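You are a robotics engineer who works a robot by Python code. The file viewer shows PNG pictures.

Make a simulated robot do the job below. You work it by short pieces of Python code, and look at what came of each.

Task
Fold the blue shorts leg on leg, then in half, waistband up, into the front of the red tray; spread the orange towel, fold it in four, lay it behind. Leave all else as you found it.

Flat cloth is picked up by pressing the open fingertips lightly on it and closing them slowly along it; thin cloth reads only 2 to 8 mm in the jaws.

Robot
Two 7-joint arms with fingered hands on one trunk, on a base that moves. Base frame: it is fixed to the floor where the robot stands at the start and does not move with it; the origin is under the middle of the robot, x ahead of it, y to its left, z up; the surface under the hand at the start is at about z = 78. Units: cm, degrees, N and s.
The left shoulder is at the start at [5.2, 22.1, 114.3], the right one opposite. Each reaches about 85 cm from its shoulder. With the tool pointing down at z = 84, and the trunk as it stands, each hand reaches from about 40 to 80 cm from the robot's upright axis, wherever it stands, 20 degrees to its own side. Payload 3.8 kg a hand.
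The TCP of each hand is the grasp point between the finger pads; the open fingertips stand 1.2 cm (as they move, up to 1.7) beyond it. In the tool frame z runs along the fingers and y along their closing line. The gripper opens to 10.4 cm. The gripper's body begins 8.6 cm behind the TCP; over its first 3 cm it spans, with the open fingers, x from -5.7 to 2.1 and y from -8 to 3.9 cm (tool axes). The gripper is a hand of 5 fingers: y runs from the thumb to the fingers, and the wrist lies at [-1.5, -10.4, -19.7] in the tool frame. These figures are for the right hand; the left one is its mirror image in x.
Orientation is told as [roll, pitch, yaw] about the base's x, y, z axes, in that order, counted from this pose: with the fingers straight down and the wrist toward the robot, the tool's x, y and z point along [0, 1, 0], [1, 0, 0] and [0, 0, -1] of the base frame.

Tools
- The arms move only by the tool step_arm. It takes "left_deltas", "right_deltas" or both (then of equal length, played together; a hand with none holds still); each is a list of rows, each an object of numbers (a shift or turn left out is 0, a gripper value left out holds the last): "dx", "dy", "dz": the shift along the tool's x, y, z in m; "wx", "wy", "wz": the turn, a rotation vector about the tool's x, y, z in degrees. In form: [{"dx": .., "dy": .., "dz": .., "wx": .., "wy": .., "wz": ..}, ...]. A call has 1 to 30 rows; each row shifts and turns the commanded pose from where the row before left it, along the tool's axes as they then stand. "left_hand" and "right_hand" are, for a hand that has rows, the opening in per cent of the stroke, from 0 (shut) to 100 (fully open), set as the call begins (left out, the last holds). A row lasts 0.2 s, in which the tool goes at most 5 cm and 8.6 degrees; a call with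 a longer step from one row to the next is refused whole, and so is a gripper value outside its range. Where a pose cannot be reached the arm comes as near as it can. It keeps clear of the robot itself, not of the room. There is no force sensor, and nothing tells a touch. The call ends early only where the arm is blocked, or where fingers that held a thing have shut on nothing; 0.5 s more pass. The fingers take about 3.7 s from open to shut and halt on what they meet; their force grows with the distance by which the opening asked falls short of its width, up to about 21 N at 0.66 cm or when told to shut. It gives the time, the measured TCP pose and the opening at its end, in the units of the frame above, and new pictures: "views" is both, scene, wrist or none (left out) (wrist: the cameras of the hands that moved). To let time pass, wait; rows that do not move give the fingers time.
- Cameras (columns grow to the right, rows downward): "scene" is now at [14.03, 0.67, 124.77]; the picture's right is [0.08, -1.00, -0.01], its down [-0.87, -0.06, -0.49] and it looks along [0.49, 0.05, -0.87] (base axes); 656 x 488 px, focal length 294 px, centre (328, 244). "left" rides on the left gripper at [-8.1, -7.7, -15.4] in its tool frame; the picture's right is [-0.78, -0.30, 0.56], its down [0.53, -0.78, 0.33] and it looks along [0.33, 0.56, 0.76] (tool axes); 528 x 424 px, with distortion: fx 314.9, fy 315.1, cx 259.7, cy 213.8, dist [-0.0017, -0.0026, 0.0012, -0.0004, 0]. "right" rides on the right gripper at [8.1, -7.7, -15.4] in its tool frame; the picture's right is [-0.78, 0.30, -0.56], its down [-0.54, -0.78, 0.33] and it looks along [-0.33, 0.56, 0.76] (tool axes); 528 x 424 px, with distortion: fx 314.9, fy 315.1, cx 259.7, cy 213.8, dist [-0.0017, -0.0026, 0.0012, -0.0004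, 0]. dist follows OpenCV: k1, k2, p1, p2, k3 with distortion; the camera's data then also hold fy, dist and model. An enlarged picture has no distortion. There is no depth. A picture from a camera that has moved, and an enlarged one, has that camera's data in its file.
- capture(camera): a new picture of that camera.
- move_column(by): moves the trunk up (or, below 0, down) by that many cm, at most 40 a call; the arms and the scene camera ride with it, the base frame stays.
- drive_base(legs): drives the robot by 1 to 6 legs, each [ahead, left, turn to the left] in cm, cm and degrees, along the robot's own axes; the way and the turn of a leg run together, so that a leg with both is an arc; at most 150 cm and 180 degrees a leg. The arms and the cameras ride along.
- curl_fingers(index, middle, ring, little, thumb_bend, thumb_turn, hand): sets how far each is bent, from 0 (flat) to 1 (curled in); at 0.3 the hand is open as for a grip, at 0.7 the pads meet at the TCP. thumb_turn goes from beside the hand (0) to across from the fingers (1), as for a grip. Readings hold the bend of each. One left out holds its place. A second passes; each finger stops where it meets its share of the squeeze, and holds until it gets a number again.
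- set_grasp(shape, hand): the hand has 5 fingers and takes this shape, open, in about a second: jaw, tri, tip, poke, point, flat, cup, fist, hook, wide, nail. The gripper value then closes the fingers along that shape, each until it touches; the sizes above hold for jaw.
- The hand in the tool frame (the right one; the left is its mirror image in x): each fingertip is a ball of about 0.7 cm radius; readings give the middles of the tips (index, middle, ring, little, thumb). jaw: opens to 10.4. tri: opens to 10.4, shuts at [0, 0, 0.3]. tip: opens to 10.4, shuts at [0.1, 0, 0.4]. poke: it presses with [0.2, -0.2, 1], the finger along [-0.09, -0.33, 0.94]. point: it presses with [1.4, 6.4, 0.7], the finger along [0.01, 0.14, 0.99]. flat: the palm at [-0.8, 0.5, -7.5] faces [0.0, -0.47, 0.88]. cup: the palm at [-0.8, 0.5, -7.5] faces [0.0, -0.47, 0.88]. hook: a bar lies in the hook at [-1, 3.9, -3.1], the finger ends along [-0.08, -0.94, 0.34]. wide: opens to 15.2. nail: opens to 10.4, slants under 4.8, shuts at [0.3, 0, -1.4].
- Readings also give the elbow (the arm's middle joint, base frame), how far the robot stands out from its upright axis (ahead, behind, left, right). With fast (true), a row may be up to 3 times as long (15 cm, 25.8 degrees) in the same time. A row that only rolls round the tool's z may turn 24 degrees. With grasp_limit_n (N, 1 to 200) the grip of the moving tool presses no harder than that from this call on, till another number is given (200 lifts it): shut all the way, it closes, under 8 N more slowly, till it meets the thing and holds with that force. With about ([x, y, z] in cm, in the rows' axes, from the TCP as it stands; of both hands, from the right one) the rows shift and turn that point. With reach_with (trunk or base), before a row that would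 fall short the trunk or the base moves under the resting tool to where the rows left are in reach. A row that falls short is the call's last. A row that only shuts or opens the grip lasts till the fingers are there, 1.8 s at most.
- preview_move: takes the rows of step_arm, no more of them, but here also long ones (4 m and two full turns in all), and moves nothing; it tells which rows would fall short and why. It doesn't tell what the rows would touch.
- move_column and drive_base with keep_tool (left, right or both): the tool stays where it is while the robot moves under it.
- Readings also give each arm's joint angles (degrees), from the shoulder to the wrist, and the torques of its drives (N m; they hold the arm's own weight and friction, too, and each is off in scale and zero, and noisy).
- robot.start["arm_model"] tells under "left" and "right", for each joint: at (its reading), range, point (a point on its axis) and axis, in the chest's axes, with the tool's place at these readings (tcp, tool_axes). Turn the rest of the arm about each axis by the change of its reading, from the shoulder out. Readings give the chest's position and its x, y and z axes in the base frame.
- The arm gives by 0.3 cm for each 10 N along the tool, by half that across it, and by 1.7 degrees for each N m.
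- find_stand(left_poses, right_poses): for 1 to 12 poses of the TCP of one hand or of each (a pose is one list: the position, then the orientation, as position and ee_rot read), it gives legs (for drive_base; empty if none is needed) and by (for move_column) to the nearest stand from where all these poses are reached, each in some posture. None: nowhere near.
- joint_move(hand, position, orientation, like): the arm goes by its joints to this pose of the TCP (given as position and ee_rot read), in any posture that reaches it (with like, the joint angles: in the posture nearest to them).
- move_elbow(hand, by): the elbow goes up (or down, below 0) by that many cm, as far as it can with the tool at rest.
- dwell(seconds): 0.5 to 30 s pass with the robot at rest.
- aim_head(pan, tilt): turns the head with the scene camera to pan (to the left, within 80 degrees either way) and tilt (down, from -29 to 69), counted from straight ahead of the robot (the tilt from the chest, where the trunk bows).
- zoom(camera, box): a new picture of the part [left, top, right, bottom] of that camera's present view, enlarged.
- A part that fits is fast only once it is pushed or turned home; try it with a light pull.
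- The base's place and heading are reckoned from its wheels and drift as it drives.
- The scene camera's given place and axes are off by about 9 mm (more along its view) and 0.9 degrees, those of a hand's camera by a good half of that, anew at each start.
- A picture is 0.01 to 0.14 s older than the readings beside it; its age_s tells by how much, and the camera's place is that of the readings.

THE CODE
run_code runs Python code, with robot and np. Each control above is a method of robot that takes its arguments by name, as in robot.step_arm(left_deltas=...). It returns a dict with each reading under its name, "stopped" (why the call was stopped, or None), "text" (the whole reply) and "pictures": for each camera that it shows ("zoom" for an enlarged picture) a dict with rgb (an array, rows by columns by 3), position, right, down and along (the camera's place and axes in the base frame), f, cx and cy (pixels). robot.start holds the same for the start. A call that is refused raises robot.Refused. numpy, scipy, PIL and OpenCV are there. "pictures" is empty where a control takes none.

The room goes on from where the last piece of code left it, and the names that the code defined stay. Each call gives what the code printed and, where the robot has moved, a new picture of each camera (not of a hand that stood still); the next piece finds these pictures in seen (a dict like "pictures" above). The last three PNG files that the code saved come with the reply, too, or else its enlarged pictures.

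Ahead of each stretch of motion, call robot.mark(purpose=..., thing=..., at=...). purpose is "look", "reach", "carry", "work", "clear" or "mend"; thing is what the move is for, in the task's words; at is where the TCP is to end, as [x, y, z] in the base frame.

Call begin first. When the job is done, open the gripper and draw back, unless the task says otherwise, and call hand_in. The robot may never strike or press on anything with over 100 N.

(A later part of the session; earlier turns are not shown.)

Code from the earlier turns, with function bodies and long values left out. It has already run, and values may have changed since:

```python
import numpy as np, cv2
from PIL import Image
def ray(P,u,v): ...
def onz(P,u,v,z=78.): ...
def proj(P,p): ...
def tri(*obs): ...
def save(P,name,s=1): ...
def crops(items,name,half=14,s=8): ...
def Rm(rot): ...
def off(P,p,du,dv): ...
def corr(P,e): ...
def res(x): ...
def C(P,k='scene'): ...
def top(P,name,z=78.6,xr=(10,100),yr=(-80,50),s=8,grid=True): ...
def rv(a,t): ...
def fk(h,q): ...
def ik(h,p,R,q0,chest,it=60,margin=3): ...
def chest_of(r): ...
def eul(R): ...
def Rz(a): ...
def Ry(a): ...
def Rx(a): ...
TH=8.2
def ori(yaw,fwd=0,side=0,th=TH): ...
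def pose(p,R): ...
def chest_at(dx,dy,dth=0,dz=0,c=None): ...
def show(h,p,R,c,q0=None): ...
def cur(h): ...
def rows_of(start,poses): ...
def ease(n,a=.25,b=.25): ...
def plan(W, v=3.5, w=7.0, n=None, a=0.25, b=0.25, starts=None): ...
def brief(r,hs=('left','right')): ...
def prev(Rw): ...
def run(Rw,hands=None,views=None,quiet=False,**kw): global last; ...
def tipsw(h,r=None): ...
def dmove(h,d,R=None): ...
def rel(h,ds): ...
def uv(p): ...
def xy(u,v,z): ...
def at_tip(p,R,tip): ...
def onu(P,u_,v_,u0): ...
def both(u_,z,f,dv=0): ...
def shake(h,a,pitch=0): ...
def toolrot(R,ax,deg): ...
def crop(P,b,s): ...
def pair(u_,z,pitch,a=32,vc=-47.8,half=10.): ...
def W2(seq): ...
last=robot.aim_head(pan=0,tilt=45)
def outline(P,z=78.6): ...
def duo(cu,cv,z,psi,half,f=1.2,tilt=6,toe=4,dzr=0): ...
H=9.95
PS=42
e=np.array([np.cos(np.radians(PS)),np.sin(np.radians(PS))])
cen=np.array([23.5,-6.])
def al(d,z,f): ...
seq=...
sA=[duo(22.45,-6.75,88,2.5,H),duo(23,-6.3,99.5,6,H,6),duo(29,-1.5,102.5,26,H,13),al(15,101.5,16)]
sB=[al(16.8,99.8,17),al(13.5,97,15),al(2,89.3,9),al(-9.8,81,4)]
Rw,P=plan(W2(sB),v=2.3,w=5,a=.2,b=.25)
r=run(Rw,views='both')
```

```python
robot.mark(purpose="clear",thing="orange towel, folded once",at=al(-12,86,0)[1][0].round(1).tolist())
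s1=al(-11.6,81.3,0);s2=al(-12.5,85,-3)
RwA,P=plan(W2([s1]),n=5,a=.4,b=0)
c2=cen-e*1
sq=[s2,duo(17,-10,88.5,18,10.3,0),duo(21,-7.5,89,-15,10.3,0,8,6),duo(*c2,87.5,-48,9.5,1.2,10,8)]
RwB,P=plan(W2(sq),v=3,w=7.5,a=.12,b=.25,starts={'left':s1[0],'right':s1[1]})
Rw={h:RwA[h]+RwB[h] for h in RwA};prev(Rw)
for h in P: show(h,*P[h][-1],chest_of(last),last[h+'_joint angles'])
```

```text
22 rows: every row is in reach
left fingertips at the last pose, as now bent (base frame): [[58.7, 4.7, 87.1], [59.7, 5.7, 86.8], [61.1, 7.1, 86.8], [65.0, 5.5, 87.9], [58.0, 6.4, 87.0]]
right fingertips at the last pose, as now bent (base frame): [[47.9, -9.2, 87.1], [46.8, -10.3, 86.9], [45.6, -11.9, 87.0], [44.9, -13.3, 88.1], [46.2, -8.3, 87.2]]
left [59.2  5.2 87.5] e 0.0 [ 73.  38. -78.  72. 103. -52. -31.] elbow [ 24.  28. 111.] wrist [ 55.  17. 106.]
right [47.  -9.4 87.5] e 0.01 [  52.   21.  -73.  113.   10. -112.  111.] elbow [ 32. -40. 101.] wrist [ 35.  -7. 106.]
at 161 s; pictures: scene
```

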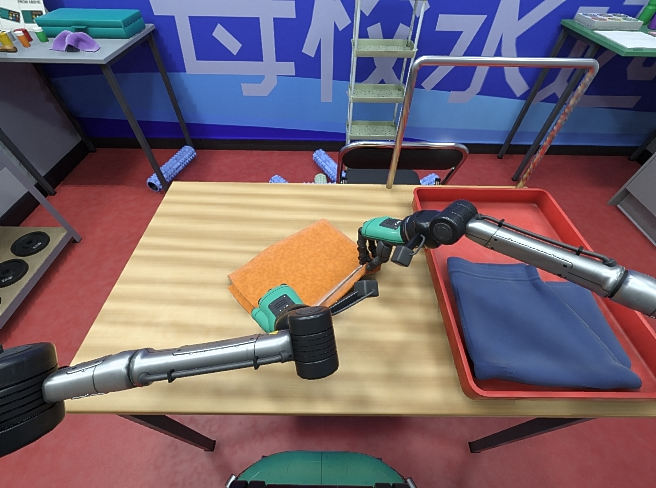

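```python
RwB,P=plan(W2([s2,duo(16,-10.5,89,20,11,0),duo(19.5,-8,91,-3,12,0,8,6)]),v=3,w=7.5,a=.15,b=.25,starts={'left':s1[0],'right':s1[1]})
Rw={h:RwA[h]+RwB[h] for h in RwA}
r=run(Rw,hands={'left':35,'right':35},views='both')
S19=C(r['pictures']['scene']);HL=C(r['pictures']['left'],'left');HR=C(r['pictures']['right'],'right')
ZT2=C(robot.zoom(camera='scene',box=[200,200,420,365])['pictures']['zoom']);save(ZT2,'a.png',1.5)
ims=[top(P_,None,z=79,xr=(28,76),yr=(-26,22),s=11) for P_ in(ZT2,HL,HR)]
Image.fromarray(np.hstack(ims)).save('b.png')
```

```text
t 164.6 stopped None base [3.52, -13.44, 8.1] chest [3.02, -13.56, 119.87]
  left [48.99, 8.19, 90.91] [-8.3, -0.7, -0.6] open 3.69 q [59.3, 61.4, -67.0, 120.5, 46.2, -60.2, 56.3] elb [14.1, 35.0, 110.81]
  right [51.28, -15.95, 91.01] [7.4, -1.0, 11.2] open 3.7 q [61.3, 50.8, -70.7, 122.4, 36.0, -72.5, 70.4] elb [30.5, -52.98, 108.81]
at 165 s; pictures: scene, right, left, a.png, b.png
```

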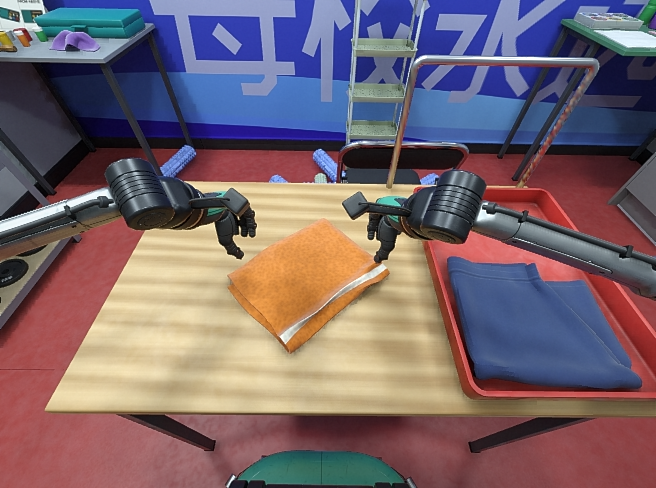

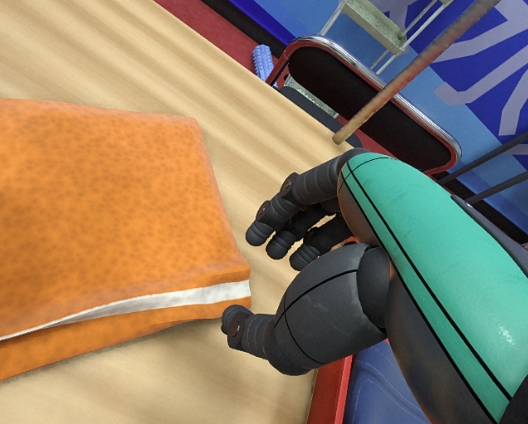

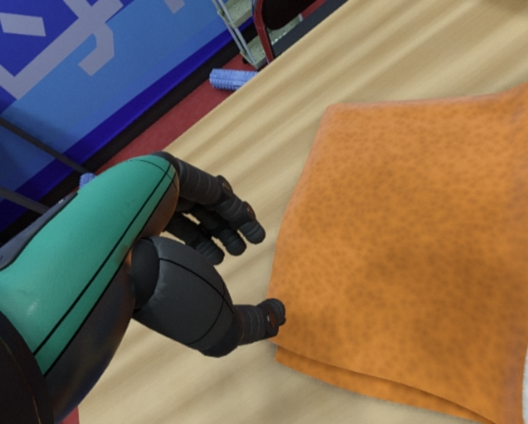

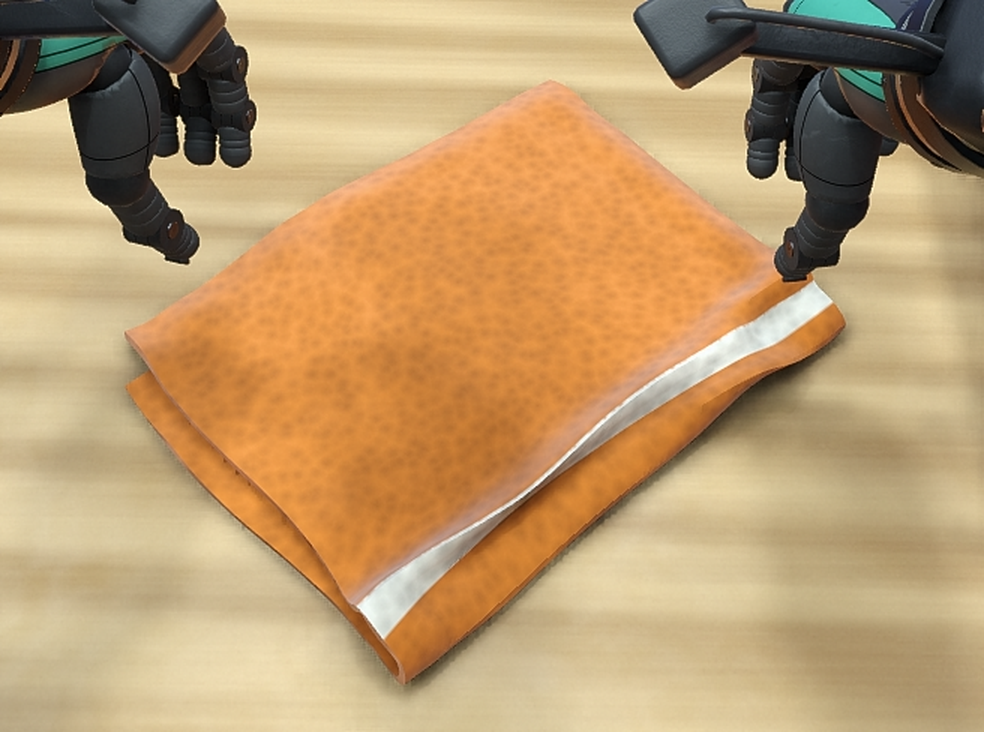

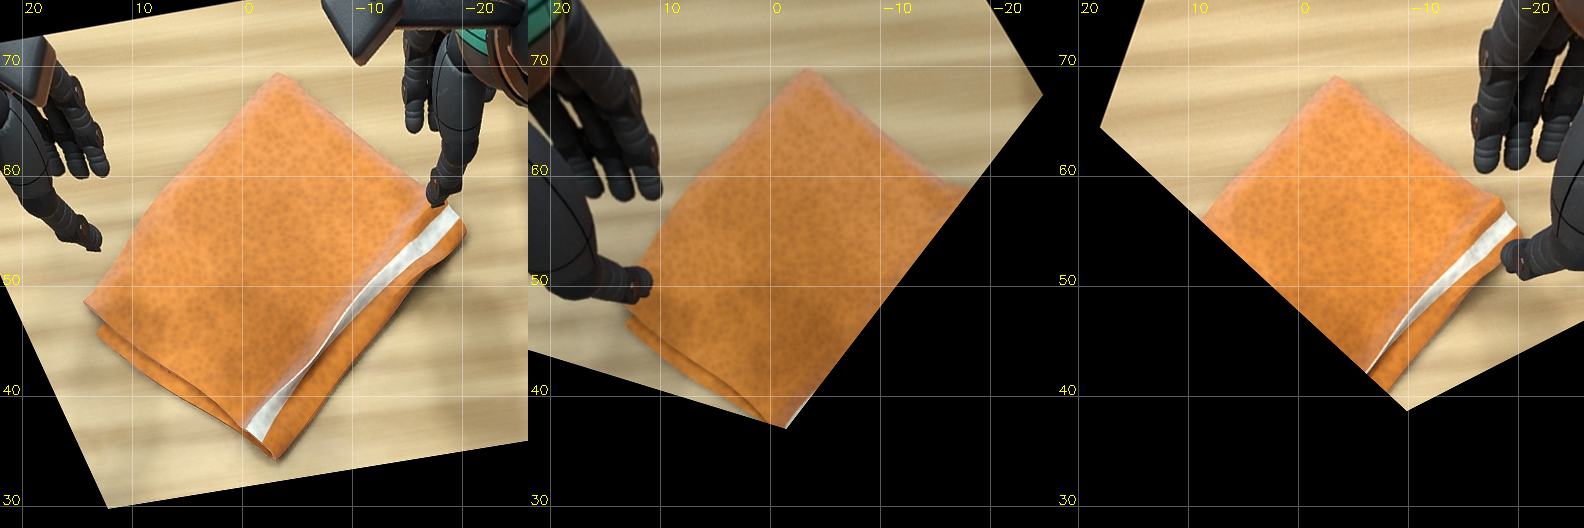

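```python
PS2=-47;e2=np.array([np.cos(np.radians(PS2)),np.sin(np.radians(PS2))])
c2=uv([51.4,-3.2,0])[:2]+e2*.8;print(c2)
H2=7.6
def d2(c,z,psi,f=2,half=H2,dzr=0): return duo(*c,z,psi,half,f,8,10,dzr)
g=d2(c2,79.6,PS2,dzr=-.35);hv=d2(c2,83,PS2,dzr=-.35)
mid=duo(21.5,-7,88,-28,9.8,1,8,8)
robot.mark(purpose="reach",thing="orange towel at its cross line",at=g[1][0].round(1).tolist())
RwA,PA=plan(W2([mid,hv]),v=3,w=7,a=.2,b=.1)
RwB,PB=plan(W2([g]),v=1,a=0,b=.6,starts={'left':hv[0],'right':hv[1]})
Rw={h:RwA[h]+RwB[h] for h in RwA}
t=robot.preview_move(left_deltas=Rw['left'],right_deltas=Rw['right'])['text'];print(t)
if t.startswith('every row'):
    r=run(Rw,hands={'left':56,'right':56},views='both')
    for h in('left','right'):print(r[h+'_fingertips'],r[h+'_joint torques'],[uv(t).round(1).tolist() for t in tipsw(h)])
```

```text
[21.43140151 -8.14125531]
every row is in reach
left fingertips at the last pose, as now bent (base frame): [[57.8, 0.0, 79.3], [59.1, 1.1, 79.1], [60.4, 2.1, 79.3], [61.8, 3.1, 80.3], [54.9, 4.3, 79.1]]
right fingertips at the last pose, as now bent (base frame): [[49.6, -10.2, 79.1], [48.8, -11.7, 78.9], [48.0, -13.2, 79.0], [47.4, -14.8, 80.0], [44.9, -8.3, 78.8]]
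t 167.7 stopped None base [3.51, -13.44, 8.1] chest [2.82, -13.6, 119.95]
  left [56.69, 2.19, 79.9] [-7.5, -3.0, -48.8] open 5.8 q [59.5, 35.1, -70.2, 74.0, 89.5, -46.9, -31.0] elb [22.79, 26.3, 105.5]
  right [47.13, -9.57, 79.78] [7.8, -2.6, -28.9] open 5.71 q [50.6, 22.4, -81.3, 104.6, 8.9, -100.9, 114.1] elb [31.3, -40.29, 100.2]
[[-0.56, 3.66, 0.37], [1.17, 3.69, 0.43], [2.67, 3.79, 0.08], [4.23, 3.86, -1.34], [-0.01, -3.66, 0.28]] [12.03, 1.67, 5.07, 1.85, 0.06, 0.24, -0.12] [[28.4, -6.4, 79.8], [29.8, -5.5, 79.5], [31.2, -4.7, 79.7], [32.6, -3.8, 80.9], [24.9, 0.1, 79.4]]
[[0.6, 3.53, 0.4], [-1.05, 3.69, 0.43], [-2.89, 3.58, -0.01], [-4.17, 4.0, -1.21], [-0.01, -3.57, 0.29]] [7.34, 0.33, 0.52, 3.02, 0.38, 0.15, 0.01] [[19.0, -14.9, 79.6], [18.1, -16.3, 79.4], [16.9, -17.7, 79.6], [16.3, -19.1, 80.6], [12.9, -11.1, 79.3]]
at 168 s; pictures: scene, right, left
```

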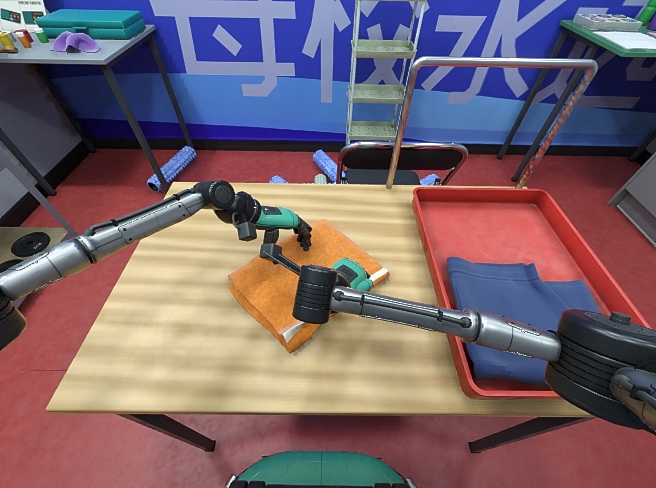

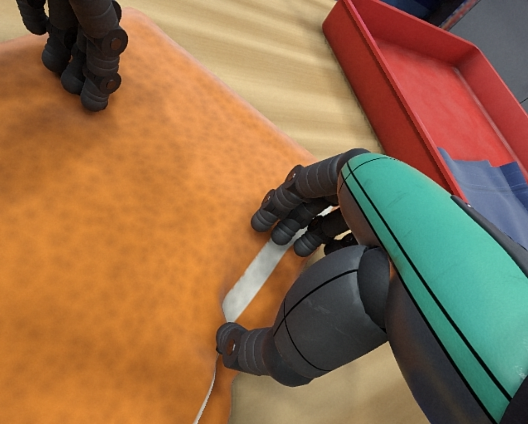

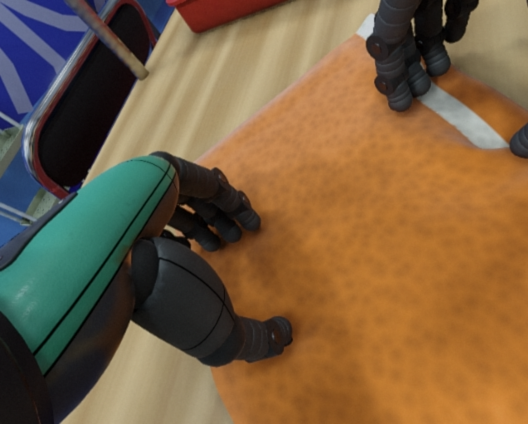

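```python
robot.mark(purpose="work",thing="orange towel: second fold",at=g[1][0].round(1).tolist())
r=run({'left':rel('left',[[0,0,0]]*12),'right':rel('right',[[0,0,.15]]+[[0,0,0]]*11)},hands={'left':0,'right':0},views='both')
for h in('left','right'):print(r[h+'_fingertips'],r[h+'_bend'],r[h+'_joint torques'])
save(robot.zoom(camera='scene',box=[200,200,420,365])['pictures']['zoom'],'a.png',1.5)
```

```text
t 170.6 stopped None base [3.52, -13.44, 8.1] chest [2.85, -13.59, 119.94]
  left [56.74, 2.05, 80.0] [-7.5, -3.2, -49.0] open 0.26 q [59.5, 35.1, -70.1, 74.2, 89.6, -46.8, -31.1] elb [22.79, 26.3, 105.5]
  right [47.15, -9.49, 79.81] [7.9, -2.7, -28.9] open 0.43 q [50.6, 22.3, -81.3, 104.7, 8.8, -101.0, 114.1] elb [31.41, -40.3, 100.21]
[[-0.6, 0.16, 0.41], [1.08, 0.34, 0.42], [2.83, 0.01, 0.03], [4.28, 0.2, -1.19], [-0.09, -2.02, 0.46]] [0.71, 0.71, 0.72, 0.72, 0.62, 1.0] [11.45, 3.85, 4.84, 0.98, -0.43, 0.1, -0.14]
[[0.55, 0.34, 0.34], [-1.04, 0.3, 0.38], [-2.85, -0.05, -0.01], [-4.16, 0.16, -1.1], [-0.08, -1.83, 0.29]] [0.71, 0.71, 0.72, 0.72, 0.62, 1.0] [7.54, 0.4, 0.54, 1.97, 0.18, -0.44, 0.02]
at 171 s; pictures: scene, right, left, a.png
```

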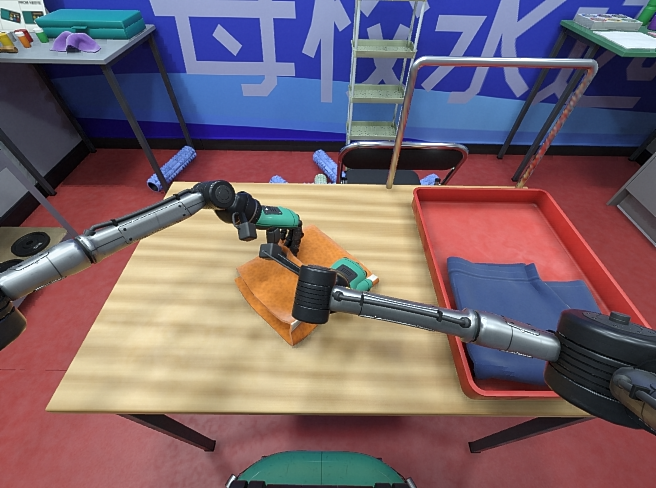

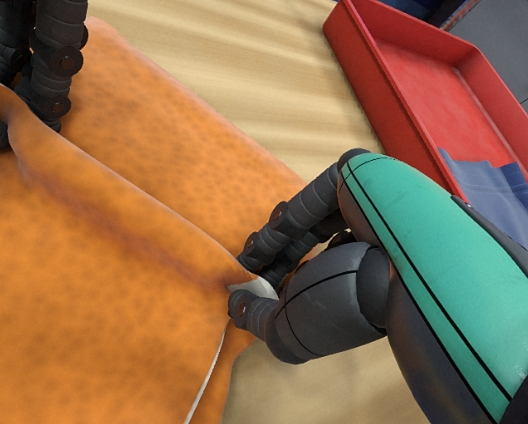

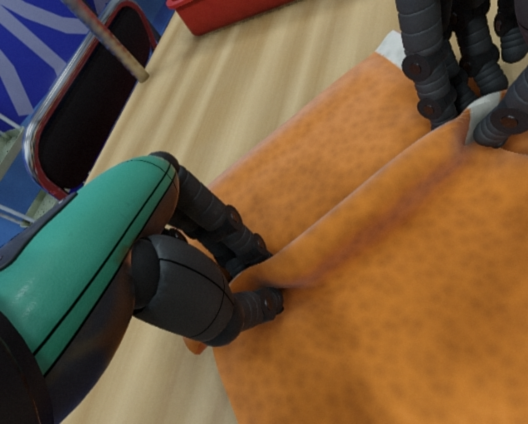

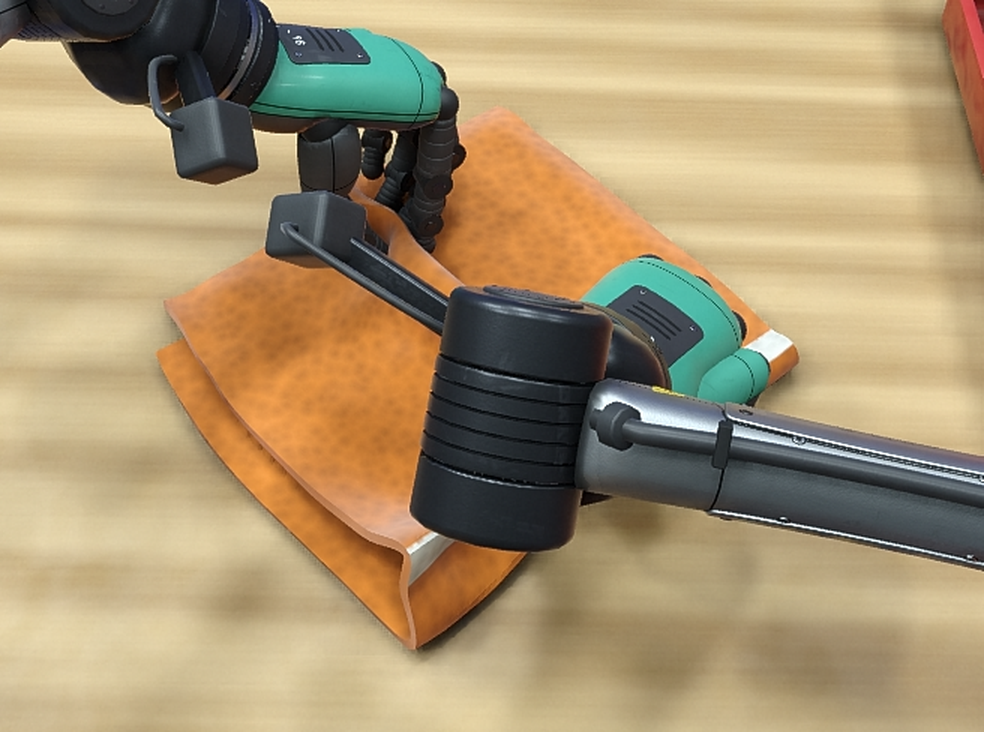

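```python
robot.mark(purpose="carry",thing="orange towel, folded in four, to the back of the red tray",at=xy(30.5,-60,81.5).round(1).tolist())
sq=[d2(c2,85,PS2),d2(c2+[.5,-.3],92,PS2+4,3),d2([28,-10.5],97,-22,6),d2([35,-13],97.5,0,8)]
Rw,P=plan(W2(sq),v=2.4,w=5.5,a=.25,b=.25)
t=robot.preview_move(left_deltas=Rw['left'],right_deltas=Rw['right'])['text'];print(t)
if t.startswith('every row'):
    r=run(Rw,views='both')
    save(robot.zoom(camera='scene',box=[230,100,430,250])['pictures']['zoom'],'a.png',1.5)
```

```text
every row is in reach
left fingertips at the last pose, as now bent (base frame): [[65.4, 0.7, 96.7], [65.4, 2.3, 96.5], [65.1, 4.0, 96.7], [65.2, 5.6, 97.7], [63.2, 1.1, 96.4]]
right fingertips at the last pose, as now bent (base frame): [[67.4, -13.4, 96.9], [67.9, -15.0, 96.7], [68.0, -16.8, 96.9], [68.5, -18.2, 97.9], [65.6, -14.5, 96.6]]
t 174.7 stopped None base [3.52, -13.44, 8.1] chest [3.01, -13.58, 119.97]
  left [65.11, 1.06, 97.04] [-6.7, -9.1, -0.5] open 0.0 q [73.9, 32.6, -69.8, 89.2, 42.4, -60.8, 51.3] elb [26.29, 25.59, 111.09]
  right [67.15, -13.97, 97.23] [6.4, -9.3, 16.9] open 0.0 q [70.4, 37.3, -64.9, 91.8, 43.7, -60.5, 46.4] elb [35.08, -46.99, 110.29]
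at 175 s; pictures: scene, right, left, a.png
```

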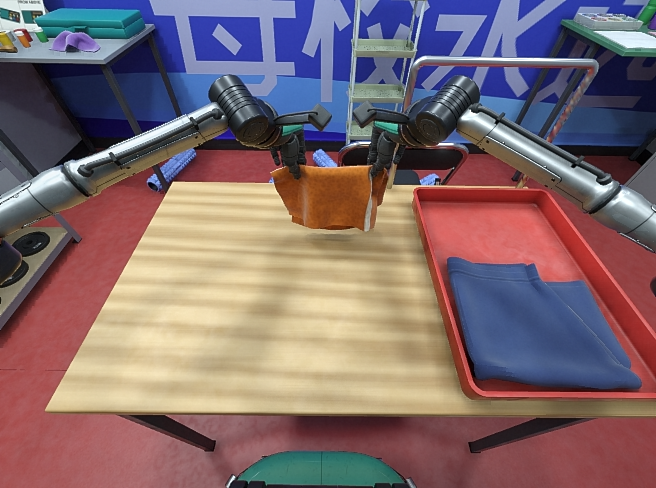

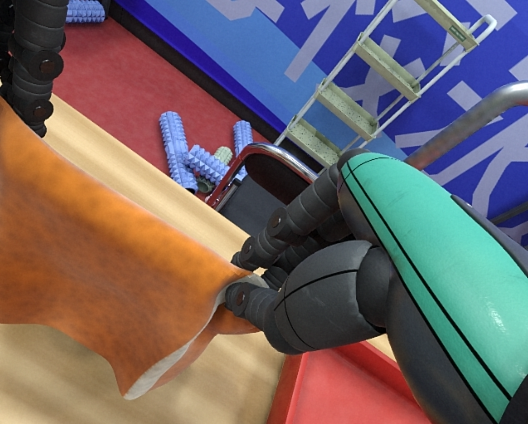

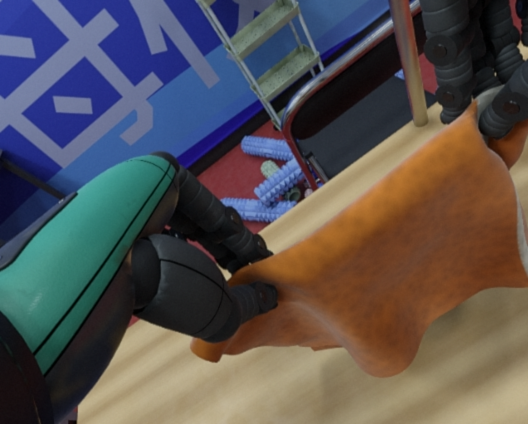

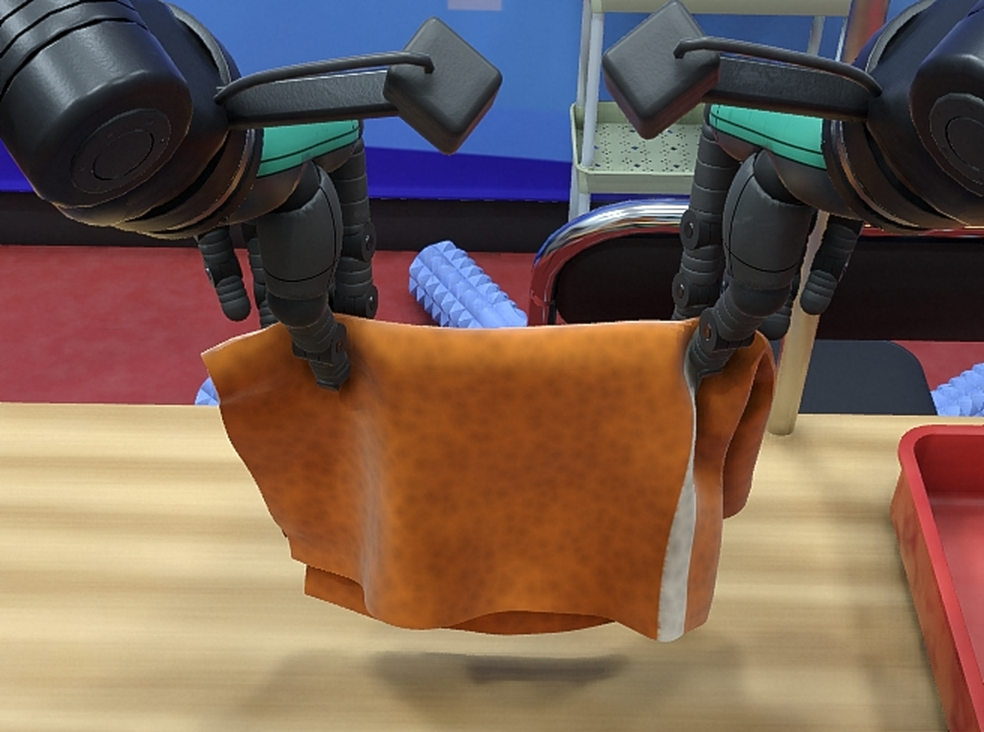

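```python
Zq=C(robot.zoom(camera='scene',box=[230,100,430,250])['pictures']['zoom'])
for u0 in(32,35): print([uv(onu(Zq,a/1.5,b/1.5,u0)).round(1).tolist() for a,b in((510,633),(665,641),(305,594),(203,355),(775,370))])
print(uv(tri((Zq,665/1.5,641/1.5),(C(seen['right'],'right'),127,398))[0]).round(1))
```

```text
[[32.0, -12.7, 82.1], [32.0, -20.2, 81.7], [32.0, -3.0, 84.5], [32.0, -0.0, 97.8], [32.0, -22.8, 97.7]]
[[35.0, -12.8, 78.9], [35.0, -20.7, 78.5], [35.0, -2.5, 81.4], [35.0, 0.7, 95.6], [35.0, -23.5, 95.5]]
[ 28.7 -19.5  85.3]
at 175 s; pictures: 191_zoom.png
```

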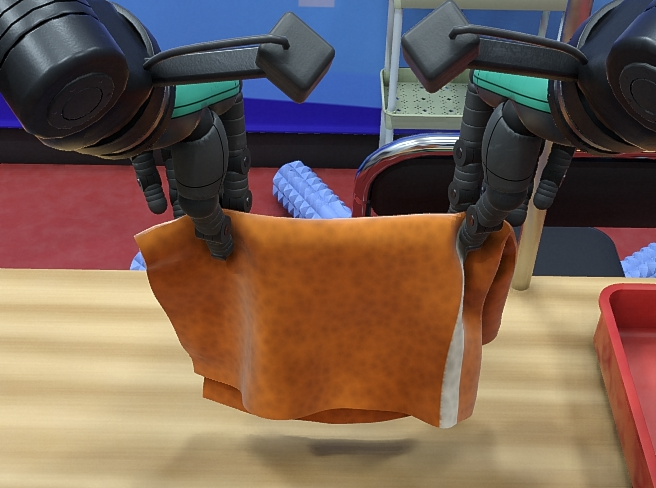

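```python
def d3(c,z,f,half=H2):
    cc=xy(*c,z);Rt=Rz(TH)@Ry(-f)@Rz(-TH)
    a=duo(*c,z,0,half,0,8,10)
    return (a[0][0],Rt@a[0][1]),(a[1][0],Rt@a[1][1])
Rw,P=plan(W2([d3([37,-13],101,36)]),v=2.4,w=5.5,a=.3,b=.3)
t=robot.preview_move(left_deltas=Rw['left'],right_deltas=Rw['right'])['text'];print(t)
if t.startswith('every row'):
    r=run(Rw)
    last=robot.drive_base(legs=[[-.4,-39.5,0]]);brief(last)
    S20=C(last['pictures']['scene'])
    print(uv(np.r_[last['robot x, y, heading'][:2],0]),uv(cur('left')[0]),uv(cur('right')[0]))
    Zq=C(robot.zoom(camera='scene',box=[220,90,450,262])['pictures']['zoom']);save(Zq,'a.png',1.5)
```

```text
every row is in reach
left fingertips at the last pose, as now bent (base frame): [[67.4, 0.8, 100.8], [67.6, 2.6, 100.7], [67.2, 4.2, 100.9], [66.7, 5.7, 102.0], [65.9, 1.6, 99.8]]
right fingertips at the last pose, as now bent (base frame): [[69.4, -13.0, 100.8], [70.1, -15.0, 100.6], [70.3, -16.5, 100.9], [70.2, -18.0, 102.0], [68.3, -14.0, 99.8]]
t 177.3 stopped None base [3.52, -13.44, 8.1] chest [2.99, -13.56, 120.01]
  left [67.03, 1.23, 100.96] [-0.8, -36.6, -4.1] open 0.0 q [66.5, 37.5, -69.8, 100.0, 5.2, -49.1, 68.1] elb [23.62, 27.51, 108.6]
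  right [69.17, -13.74, 100.95] [0.4, -36.5, 20.7] open 0.0 q [61.2, 42.3, -63.1, 102.1, 8.0, -45.7, 62.2] elb [32.5, -49.5, 107.69]
t 180.4 stopped None base [8.43, -53.39, 8.3] chest [8.25, -53.22, 120.02]
  left [72.23, -38.23, 100.96] [-0.8, -36.7, -3.9] open 0.0 q [66.4, 37.6, -69.8, 100.1, 5.1, -49.1, 68.2] elb [28.7, -12.02, 108.6]
  right [74.53, -53.27, 100.95] [0.5, -36.5, 21.0] open 0.0 q [61.3, 42.4, -63.1, 101.9, 8.2, -45.4, 62.1] elb [37.8, -89.1, 107.83]
[-28.803428  -51.1042761   0.       ] [ 36.50655016 -45.1989944  100.96      ] [ 36.63789633 -60.41327547 100.95      ]
at 180 s; pictures: scene, right, left, a.png
```

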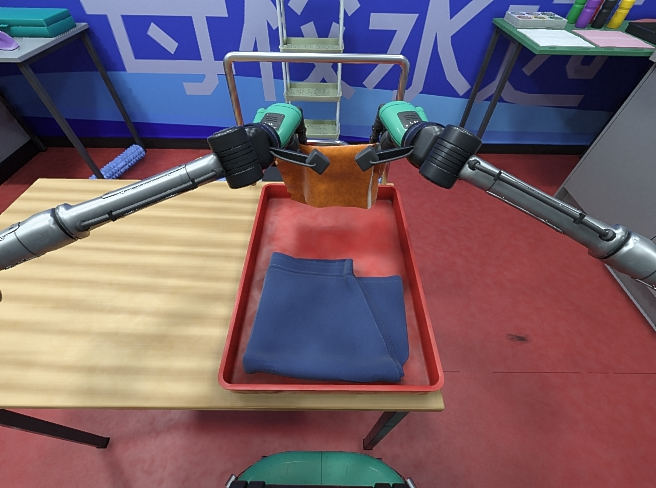

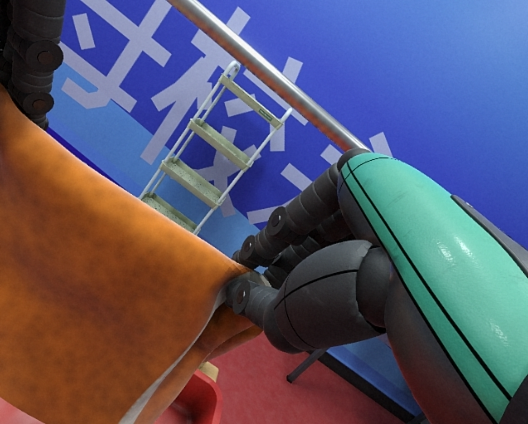

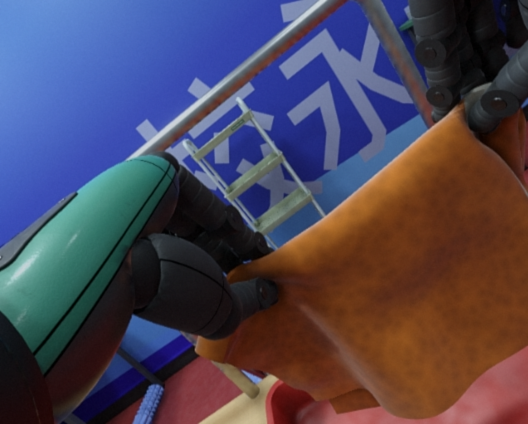

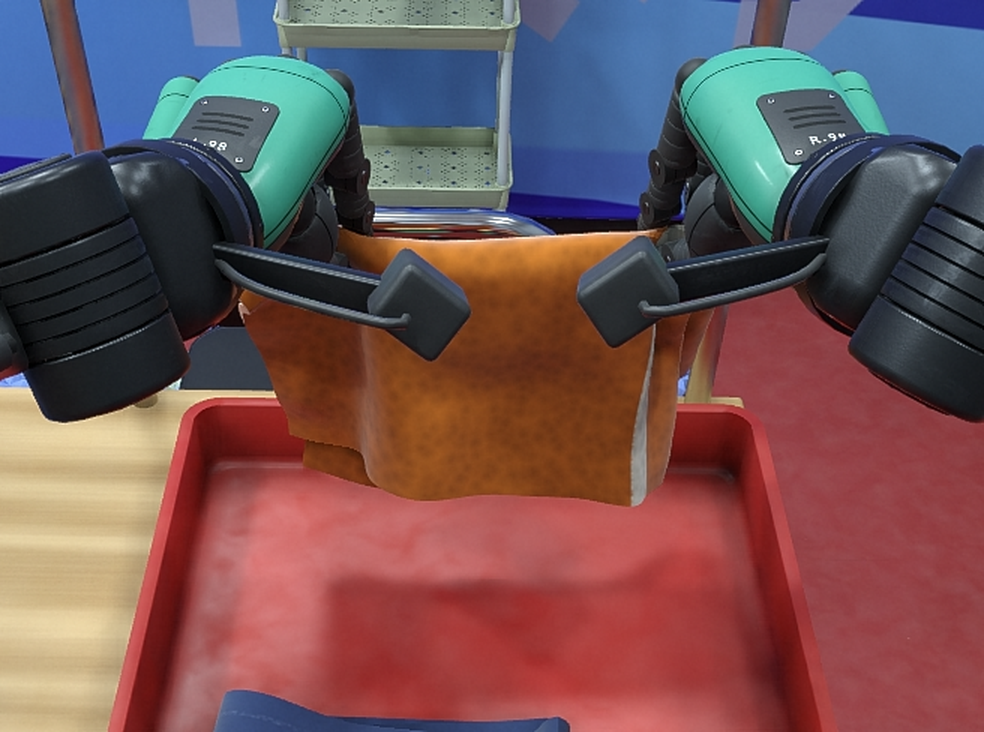

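```python
HL=C(seen['left'],'left');HR=C(seen['right'],'right')
for n,(a,b,z) in dict(floorBL=(210,466,78.7),floorBR=(735,472,78.7),rimB=(230,398,83),waistL=(235,691,81),waistR=(560,718,80.5)).items(): print(n,uv(onz(Zq,a/1.5,b/1.5,z)).round(1))
for n,q,z in(('Lo',(219,375),83),('Ro',(443,378),83),('Fo',(330,390),83),('hem',(402,276),79.3),('crest',(330,380),80)): print(n,uv(onz(S20,*q,z)).round(1))
print('inner corner',uv(tri((Zq,304/1.5,467/1.5),(HL,337,414))[0]).round(1))
print('near bulge',uv(tri((Zq,415/1.5,499/1.5),(HL,420,418))[0]).round(1))
for z in(87,88,89,90): print(z,uv(onz(Zq,638/1.5,505/1.5,z)).round(1),uv(onz(Zq,430/1.5,500/1.5,z)).round(1))
```

```text
floorBL [ 45.7 -34.7  78.7]
floorBR [ 46.2 -68.6  78.7]
rimB [ 47.2 -36.3  83. ]
waistL [ 25.3 -39.3  81. ]
waistR [ 24.4 -56.4  80.5]
Lo [ -1.5 -34.3  83. ]
Ro [ -1.2 -70.   83. ]
Fo [ -3.3 -52.   83. ]
hem [ 20.8 -67.5  79.3]
crest [ -1. -52.  80.]
inner corner [ 39.5 -41.7  84.4]
near bulge [ 34.  -48.1  87. ]
87 [ 33.8 -60.4  87. ] [ 33.8 -49.3  87. ]
88 [ 32.7 -60.2  88. ] [ 32.7 -49.3  88. ]
89 [ 31.6 -60.   89. ] [ 31.6 -49.4  89. ]
90 [ 30.5 -59.8  90. ] [ 30.6 -49.4  90. ]
at 180 s; pictures: none, as the robot has not moved
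```

```python
vc=-52.6
sq=[d3([44,vc],98.5,38),d3([47.5,vc],93.5,40),d3([45.5,vc],90.8,40),d3([38,vc],86.5,33),d3([29.8,vc],81.7,20)]
Rw,P=plan(W2(sq),v=1.9,w=5,a=.15,b=.2)
t=robot.preview_move(left_deltas=Rw['left'],right_deltas=Rw['right'])['text'];print(len(Rw['left']),t)
if t.startswith('every row'):
    r=run(Rw,views='both')
    Zq=C(robot.zoom(camera='scene',box=[230,160,440,317])['pictures']['zoom']);save(Zq,'a.png',1.5)
```

```text
22 every row is in reach
left fingertips at the last pose, as now bent (base frame): [[66.1, -39.7, 81.5], [66.2, -37.6, 81.3], [65.7, -36.1, 81.5], [65.6, -34.5, 82.6], [64.3, -38.9, 80.9]]
right fingertips at the last pose, as now bent (base frame): [[67.9, -53.1, 81.5], [68.5, -55.1, 81.2], [68.7, -56.7, 81.5], [69.0, -58.2, 82.6], [66.5, -54.1, 81.0]]
t 186.2 stopped None base [8.43, -53.39, 8.4] chest [8.21, -53.12, 120.01]
  left [65.49, -38.95, 81.75] [-4.5, -21.2, -2.2] open 0.0 q [49.8, 35.9, -71.9, 94.5, 1.7, -44.6, 71.1] elb [25.01, -13.3, 102.28]
  right [67.68, -53.96, 81.73] [4.4, -21.4, 18.5] open 0.0 q [43.3, 39.5, -63.6, 96.5, 3.1, -41.8, 64.8] elb [33.61, -88.5, 101.39]
at 186 s; pictures: scene, right, left, a.png
```

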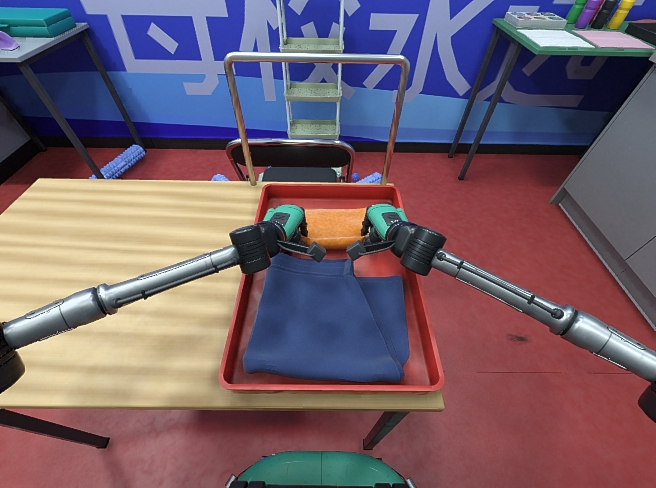

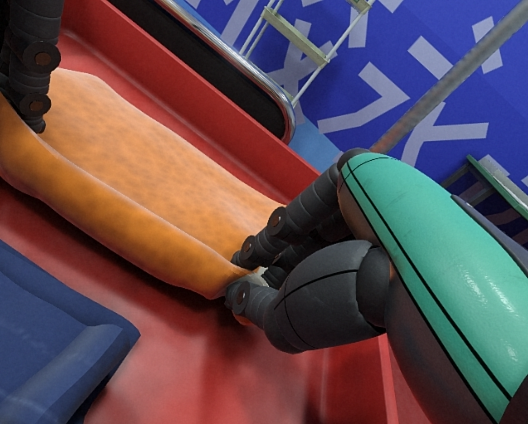

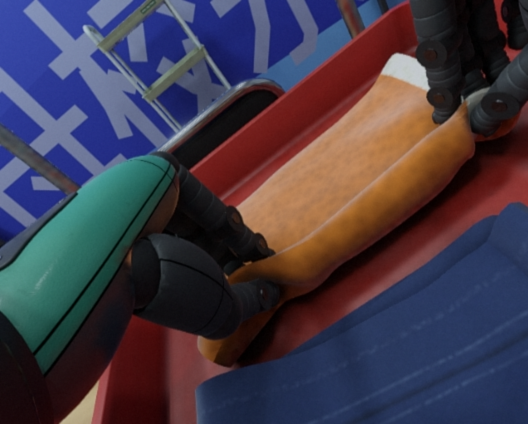

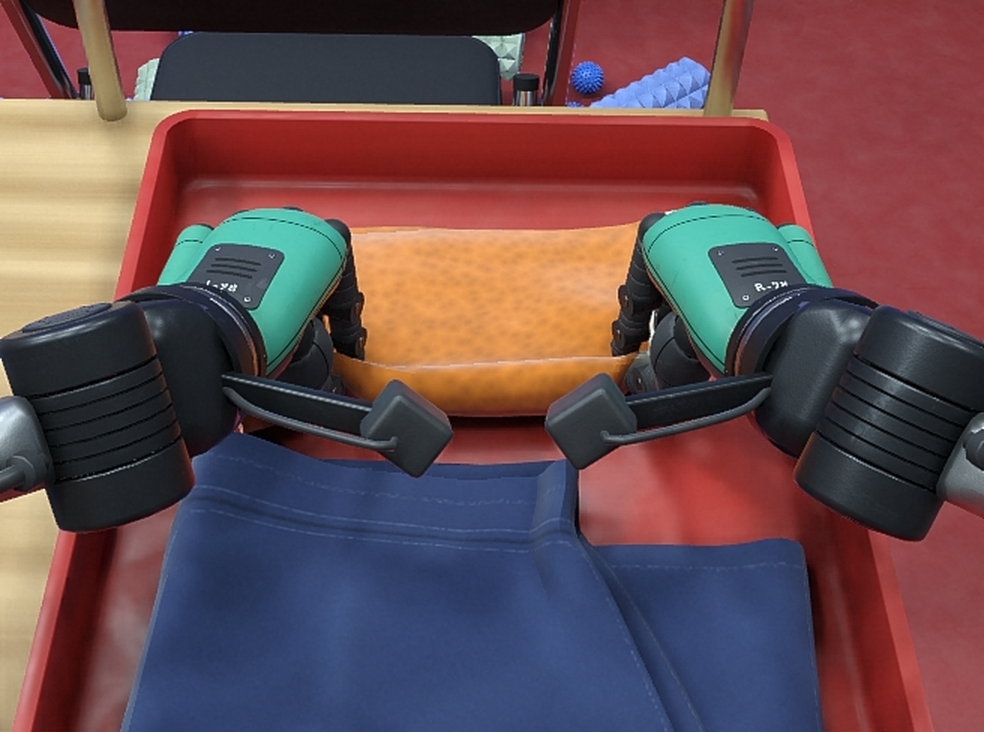

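```python
s1=d3([29.2,vc],81.9,10);s2=d3([28.3,vc],85,2);s3=d3([27,vc],92,5,half=13);s4=d3([24,vc],97,10,half=22)
robot.mark(purpose="clear",thing="orange towel",at=s4[1][0].round(1).tolist())
RwA,P=plan(W2([s1]),n=5,a=.4,b=0)
RwB,P=plan(W2([s2,s3]),v=2,w=5,a=.25,b=.2,starts={'left':s1[0],'right':s1[1]})
Rw={h:RwA[h]+RwB[h] for h in RwA}
t=robot.preview_move(left_deltas=Rw['left'],right_deltas=Rw['right'])['text'];print(len(Rw['left']),t)
if t.startswith('every row'):
    r=run(Rw,hands={'left':32,'right':32},views='both')
    Zq=C(robot.zoom(camera='scene',box=[230,160,440,317])['pictures']['zoom']);save(Zq,'a.png',1.5)
```

```text
13 every row is in reach
left fingertips at the last pose, as now bent (base frame): [[62.5, -34.8, 91.6], [62.5, -32.7, 91.4], [62.2, -31.3, 91.7], [62.3, -29.6, 92.7], [60.6, -34.0, 91.5]]
right fingertips at the last pose, as now bent (base frame): [[66.0, -58.9, 91.7], [66.5, -60.9, 91.4], [66.8, -62.5, 91.7], [67.3, -63.9, 92.7], [64.5, -59.9, 91.6]]
t 189.9 stopped None base [8.43, -53.39, 8.4] chest [8.24, -53.13, 119.97]
  left [62.08, -33.97, 91.96] [-7.0, -6.2, -1.7] open 3.44 q [63.8, 48.1, -68.3, 106.7, 41.5, -58.8, 53.2] elb [24.81, -8.2, 109.32]
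  right [65.87, -59.87, 92.02] [6.8, -6.0, 18.3] open 3.31 q [58.0, 52.4, -61.0, 107.4, 44.2, -57.8, 46.7] elb [35.0, -93.29, 108.72]
at 190 s; pictures: scene, right, left, a.png
```

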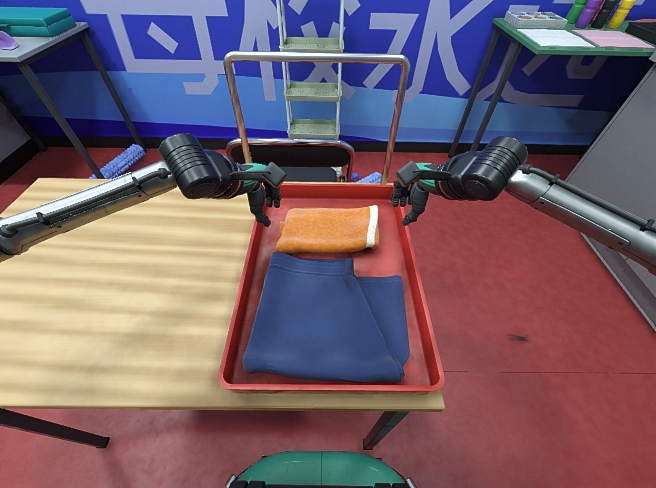

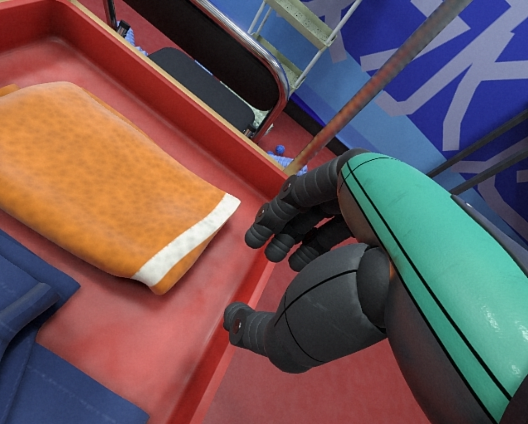

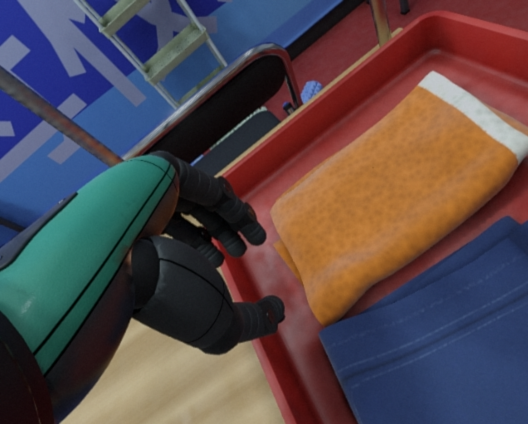

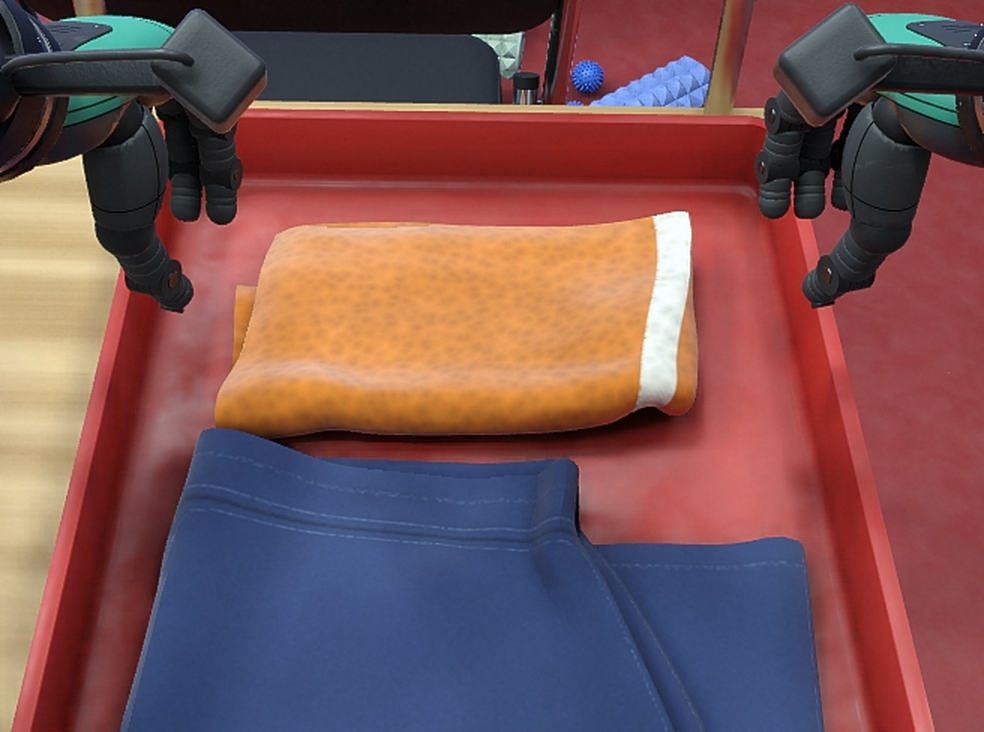

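```python
HL=C(seen['left'],'left');HR=C(seen['right'],'right')
for n,(a,b,z) in dict(BL=(285,228,80.3),BR=(690,212,80.3),FR=(695,410,80),FL=(217,425,80),lowBL=(237,287,79),Fm=(450,435,80)).items(): print(n,uv(onz(Zq,a/1.5,b/1.5,z)).round(1))
print('BR top',uv(tri((HL,433,71),(HR,241,201),(Zq,690/1.5,212/1.5))[0]).round(1))
print('stripe front',uv(tri((HR,131,277),(Zq,637/1.5,405/1.5))[0]).round(1))
save(robot.zoom(camera='right',box=[60,120,280,297])['pictures']['zoom'],'a.png',1.3)
save(robot.zoom(camera='left',box=[240,150,460,340])['pictures']['zoom'],'b.png',1.3)
top(C(robot.zoom(camera='scene',box=[190,165,470,405])['pictures']['zoom']),'c.png',z=80,xr=(25,92),yr=(-75,-20),s=12)
```

```text
BL [ 40.3 -41.3  80.3]
BR [ 42.3 -63.9  80.3]
FR [ 28.1 -62.9  80. ]
FL [ 26.4 -39.3  80. ]
lowBL [ 36.9 -38.9  79. ]
Fm [ 26.1 -50.7  80. ]
BR top [ 40.6 -63.5  81.7]
stripe front [ 26.7 -59.7  81.9]
at 190 s; pictures: a.png, b.png, c.png
```

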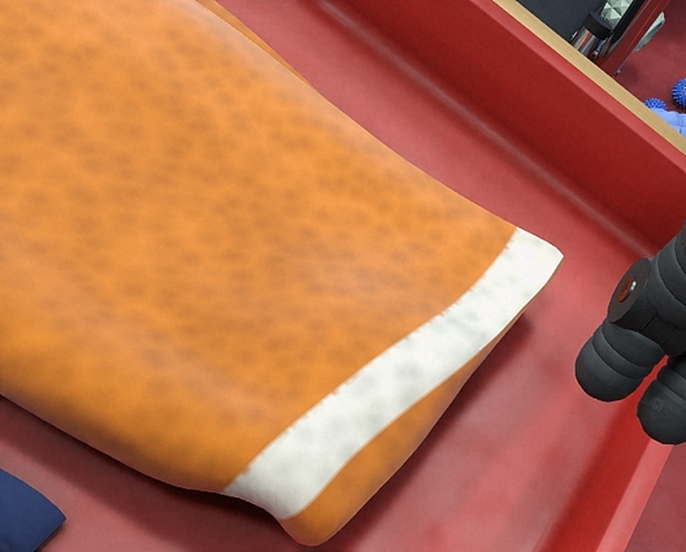

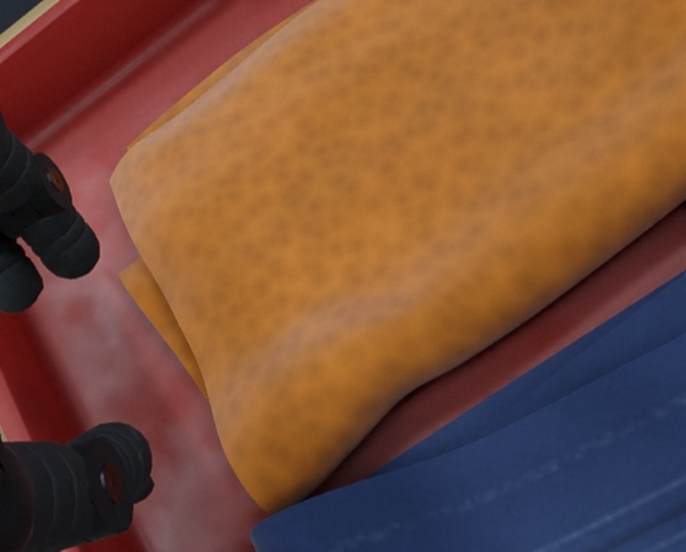

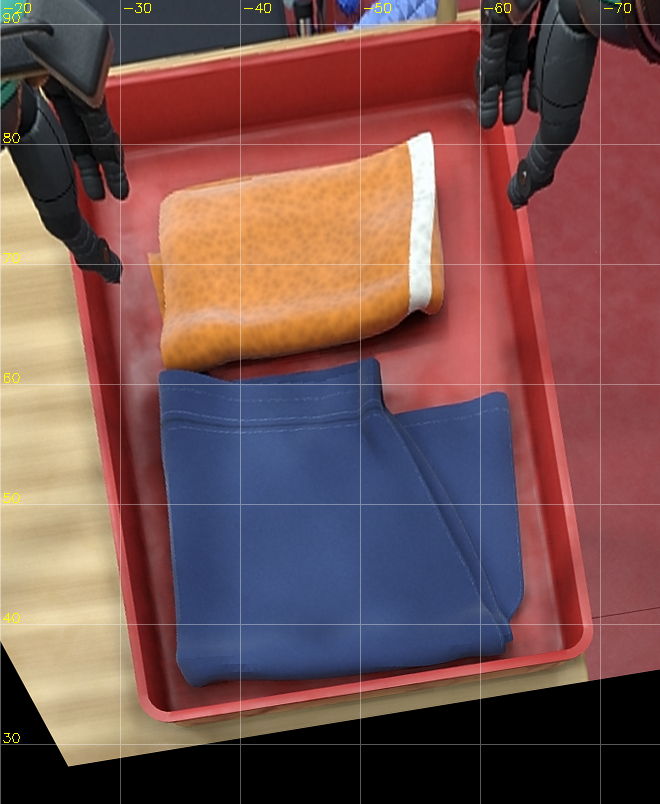

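```python
s4=duo(17,-51.5,99,0,22,5,4,4)
robot.mark(purpose="clear",thing="red tray with shorts and towel",at=s4[1][0].round(1).tolist())
Rw,P=plan(W2([s4]),v=2.2,a=.3,b=.35)
t=robot.preview_move(left_deltas=Rw['left'],right_deltas=Rw['right'])['text'];print(len(Rw['left']),t)
if t.startswith('every row'):
    r=run(Rw,hands={'left':100,'right':100},views='scene')
    Sf=C(r['pictures']['scene'])
    for n,q,z in(('Lo',(219,375),83),('Ro',(443,378),83),('Fo',(330,390),83)): print(n,uv(onz(Sf,*q,z)).round(1))
    save(robot.zoom(camera='scene',box=[180,165,490,400])['pictures']['zoom'],'a.png',1.5)
```

```text
10 every row is in reach
left fingertips at the last pose, as now bent (base frame): [[53.2, -25.9, 98.9], [53.0, -24.2, 98.8], [52.9, -22.5, 99.1], [52.9, -20.9, 100.2], [48.2, -25.7, 98.5]]
right fingertips at the last pose, as now bent (base frame): [[59.2, -67.9, 98.8], [59.5, -69.6, 98.7], [59.9, -71.1, 99.0], [60.3, -72.8, 100.1], [54.6, -69.5, 98.5]]
t 192.3 stopped None base [8.43, -53.39, 8.4] chest [8.19, -53.15, 119.97]
  left [50.68, -25.5, 99.04] [-3.5, -5.4, 4.2] open 9.66 q [62.8, 76.2, -60.2, 133.2, 50.7, -65.3, 58.0] elb [13.59, -1.99, 115.81]
  right [56.9, -69.04, 99.03] [3.8, -5.3, 11.8] open 9.88 q [57.2, 78.9, -54.5, 133.1, 52.2, -63.6, 56.2] elb [26.69, -101.3, 116.11]
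Lo [ -1.5 -34.2  83. ]
Ro [ -1.2 -70.   83. ]
Fo [ -3.4 -51.9  83. ]
at 192 s; pictures: scene, right, left, a.png
```

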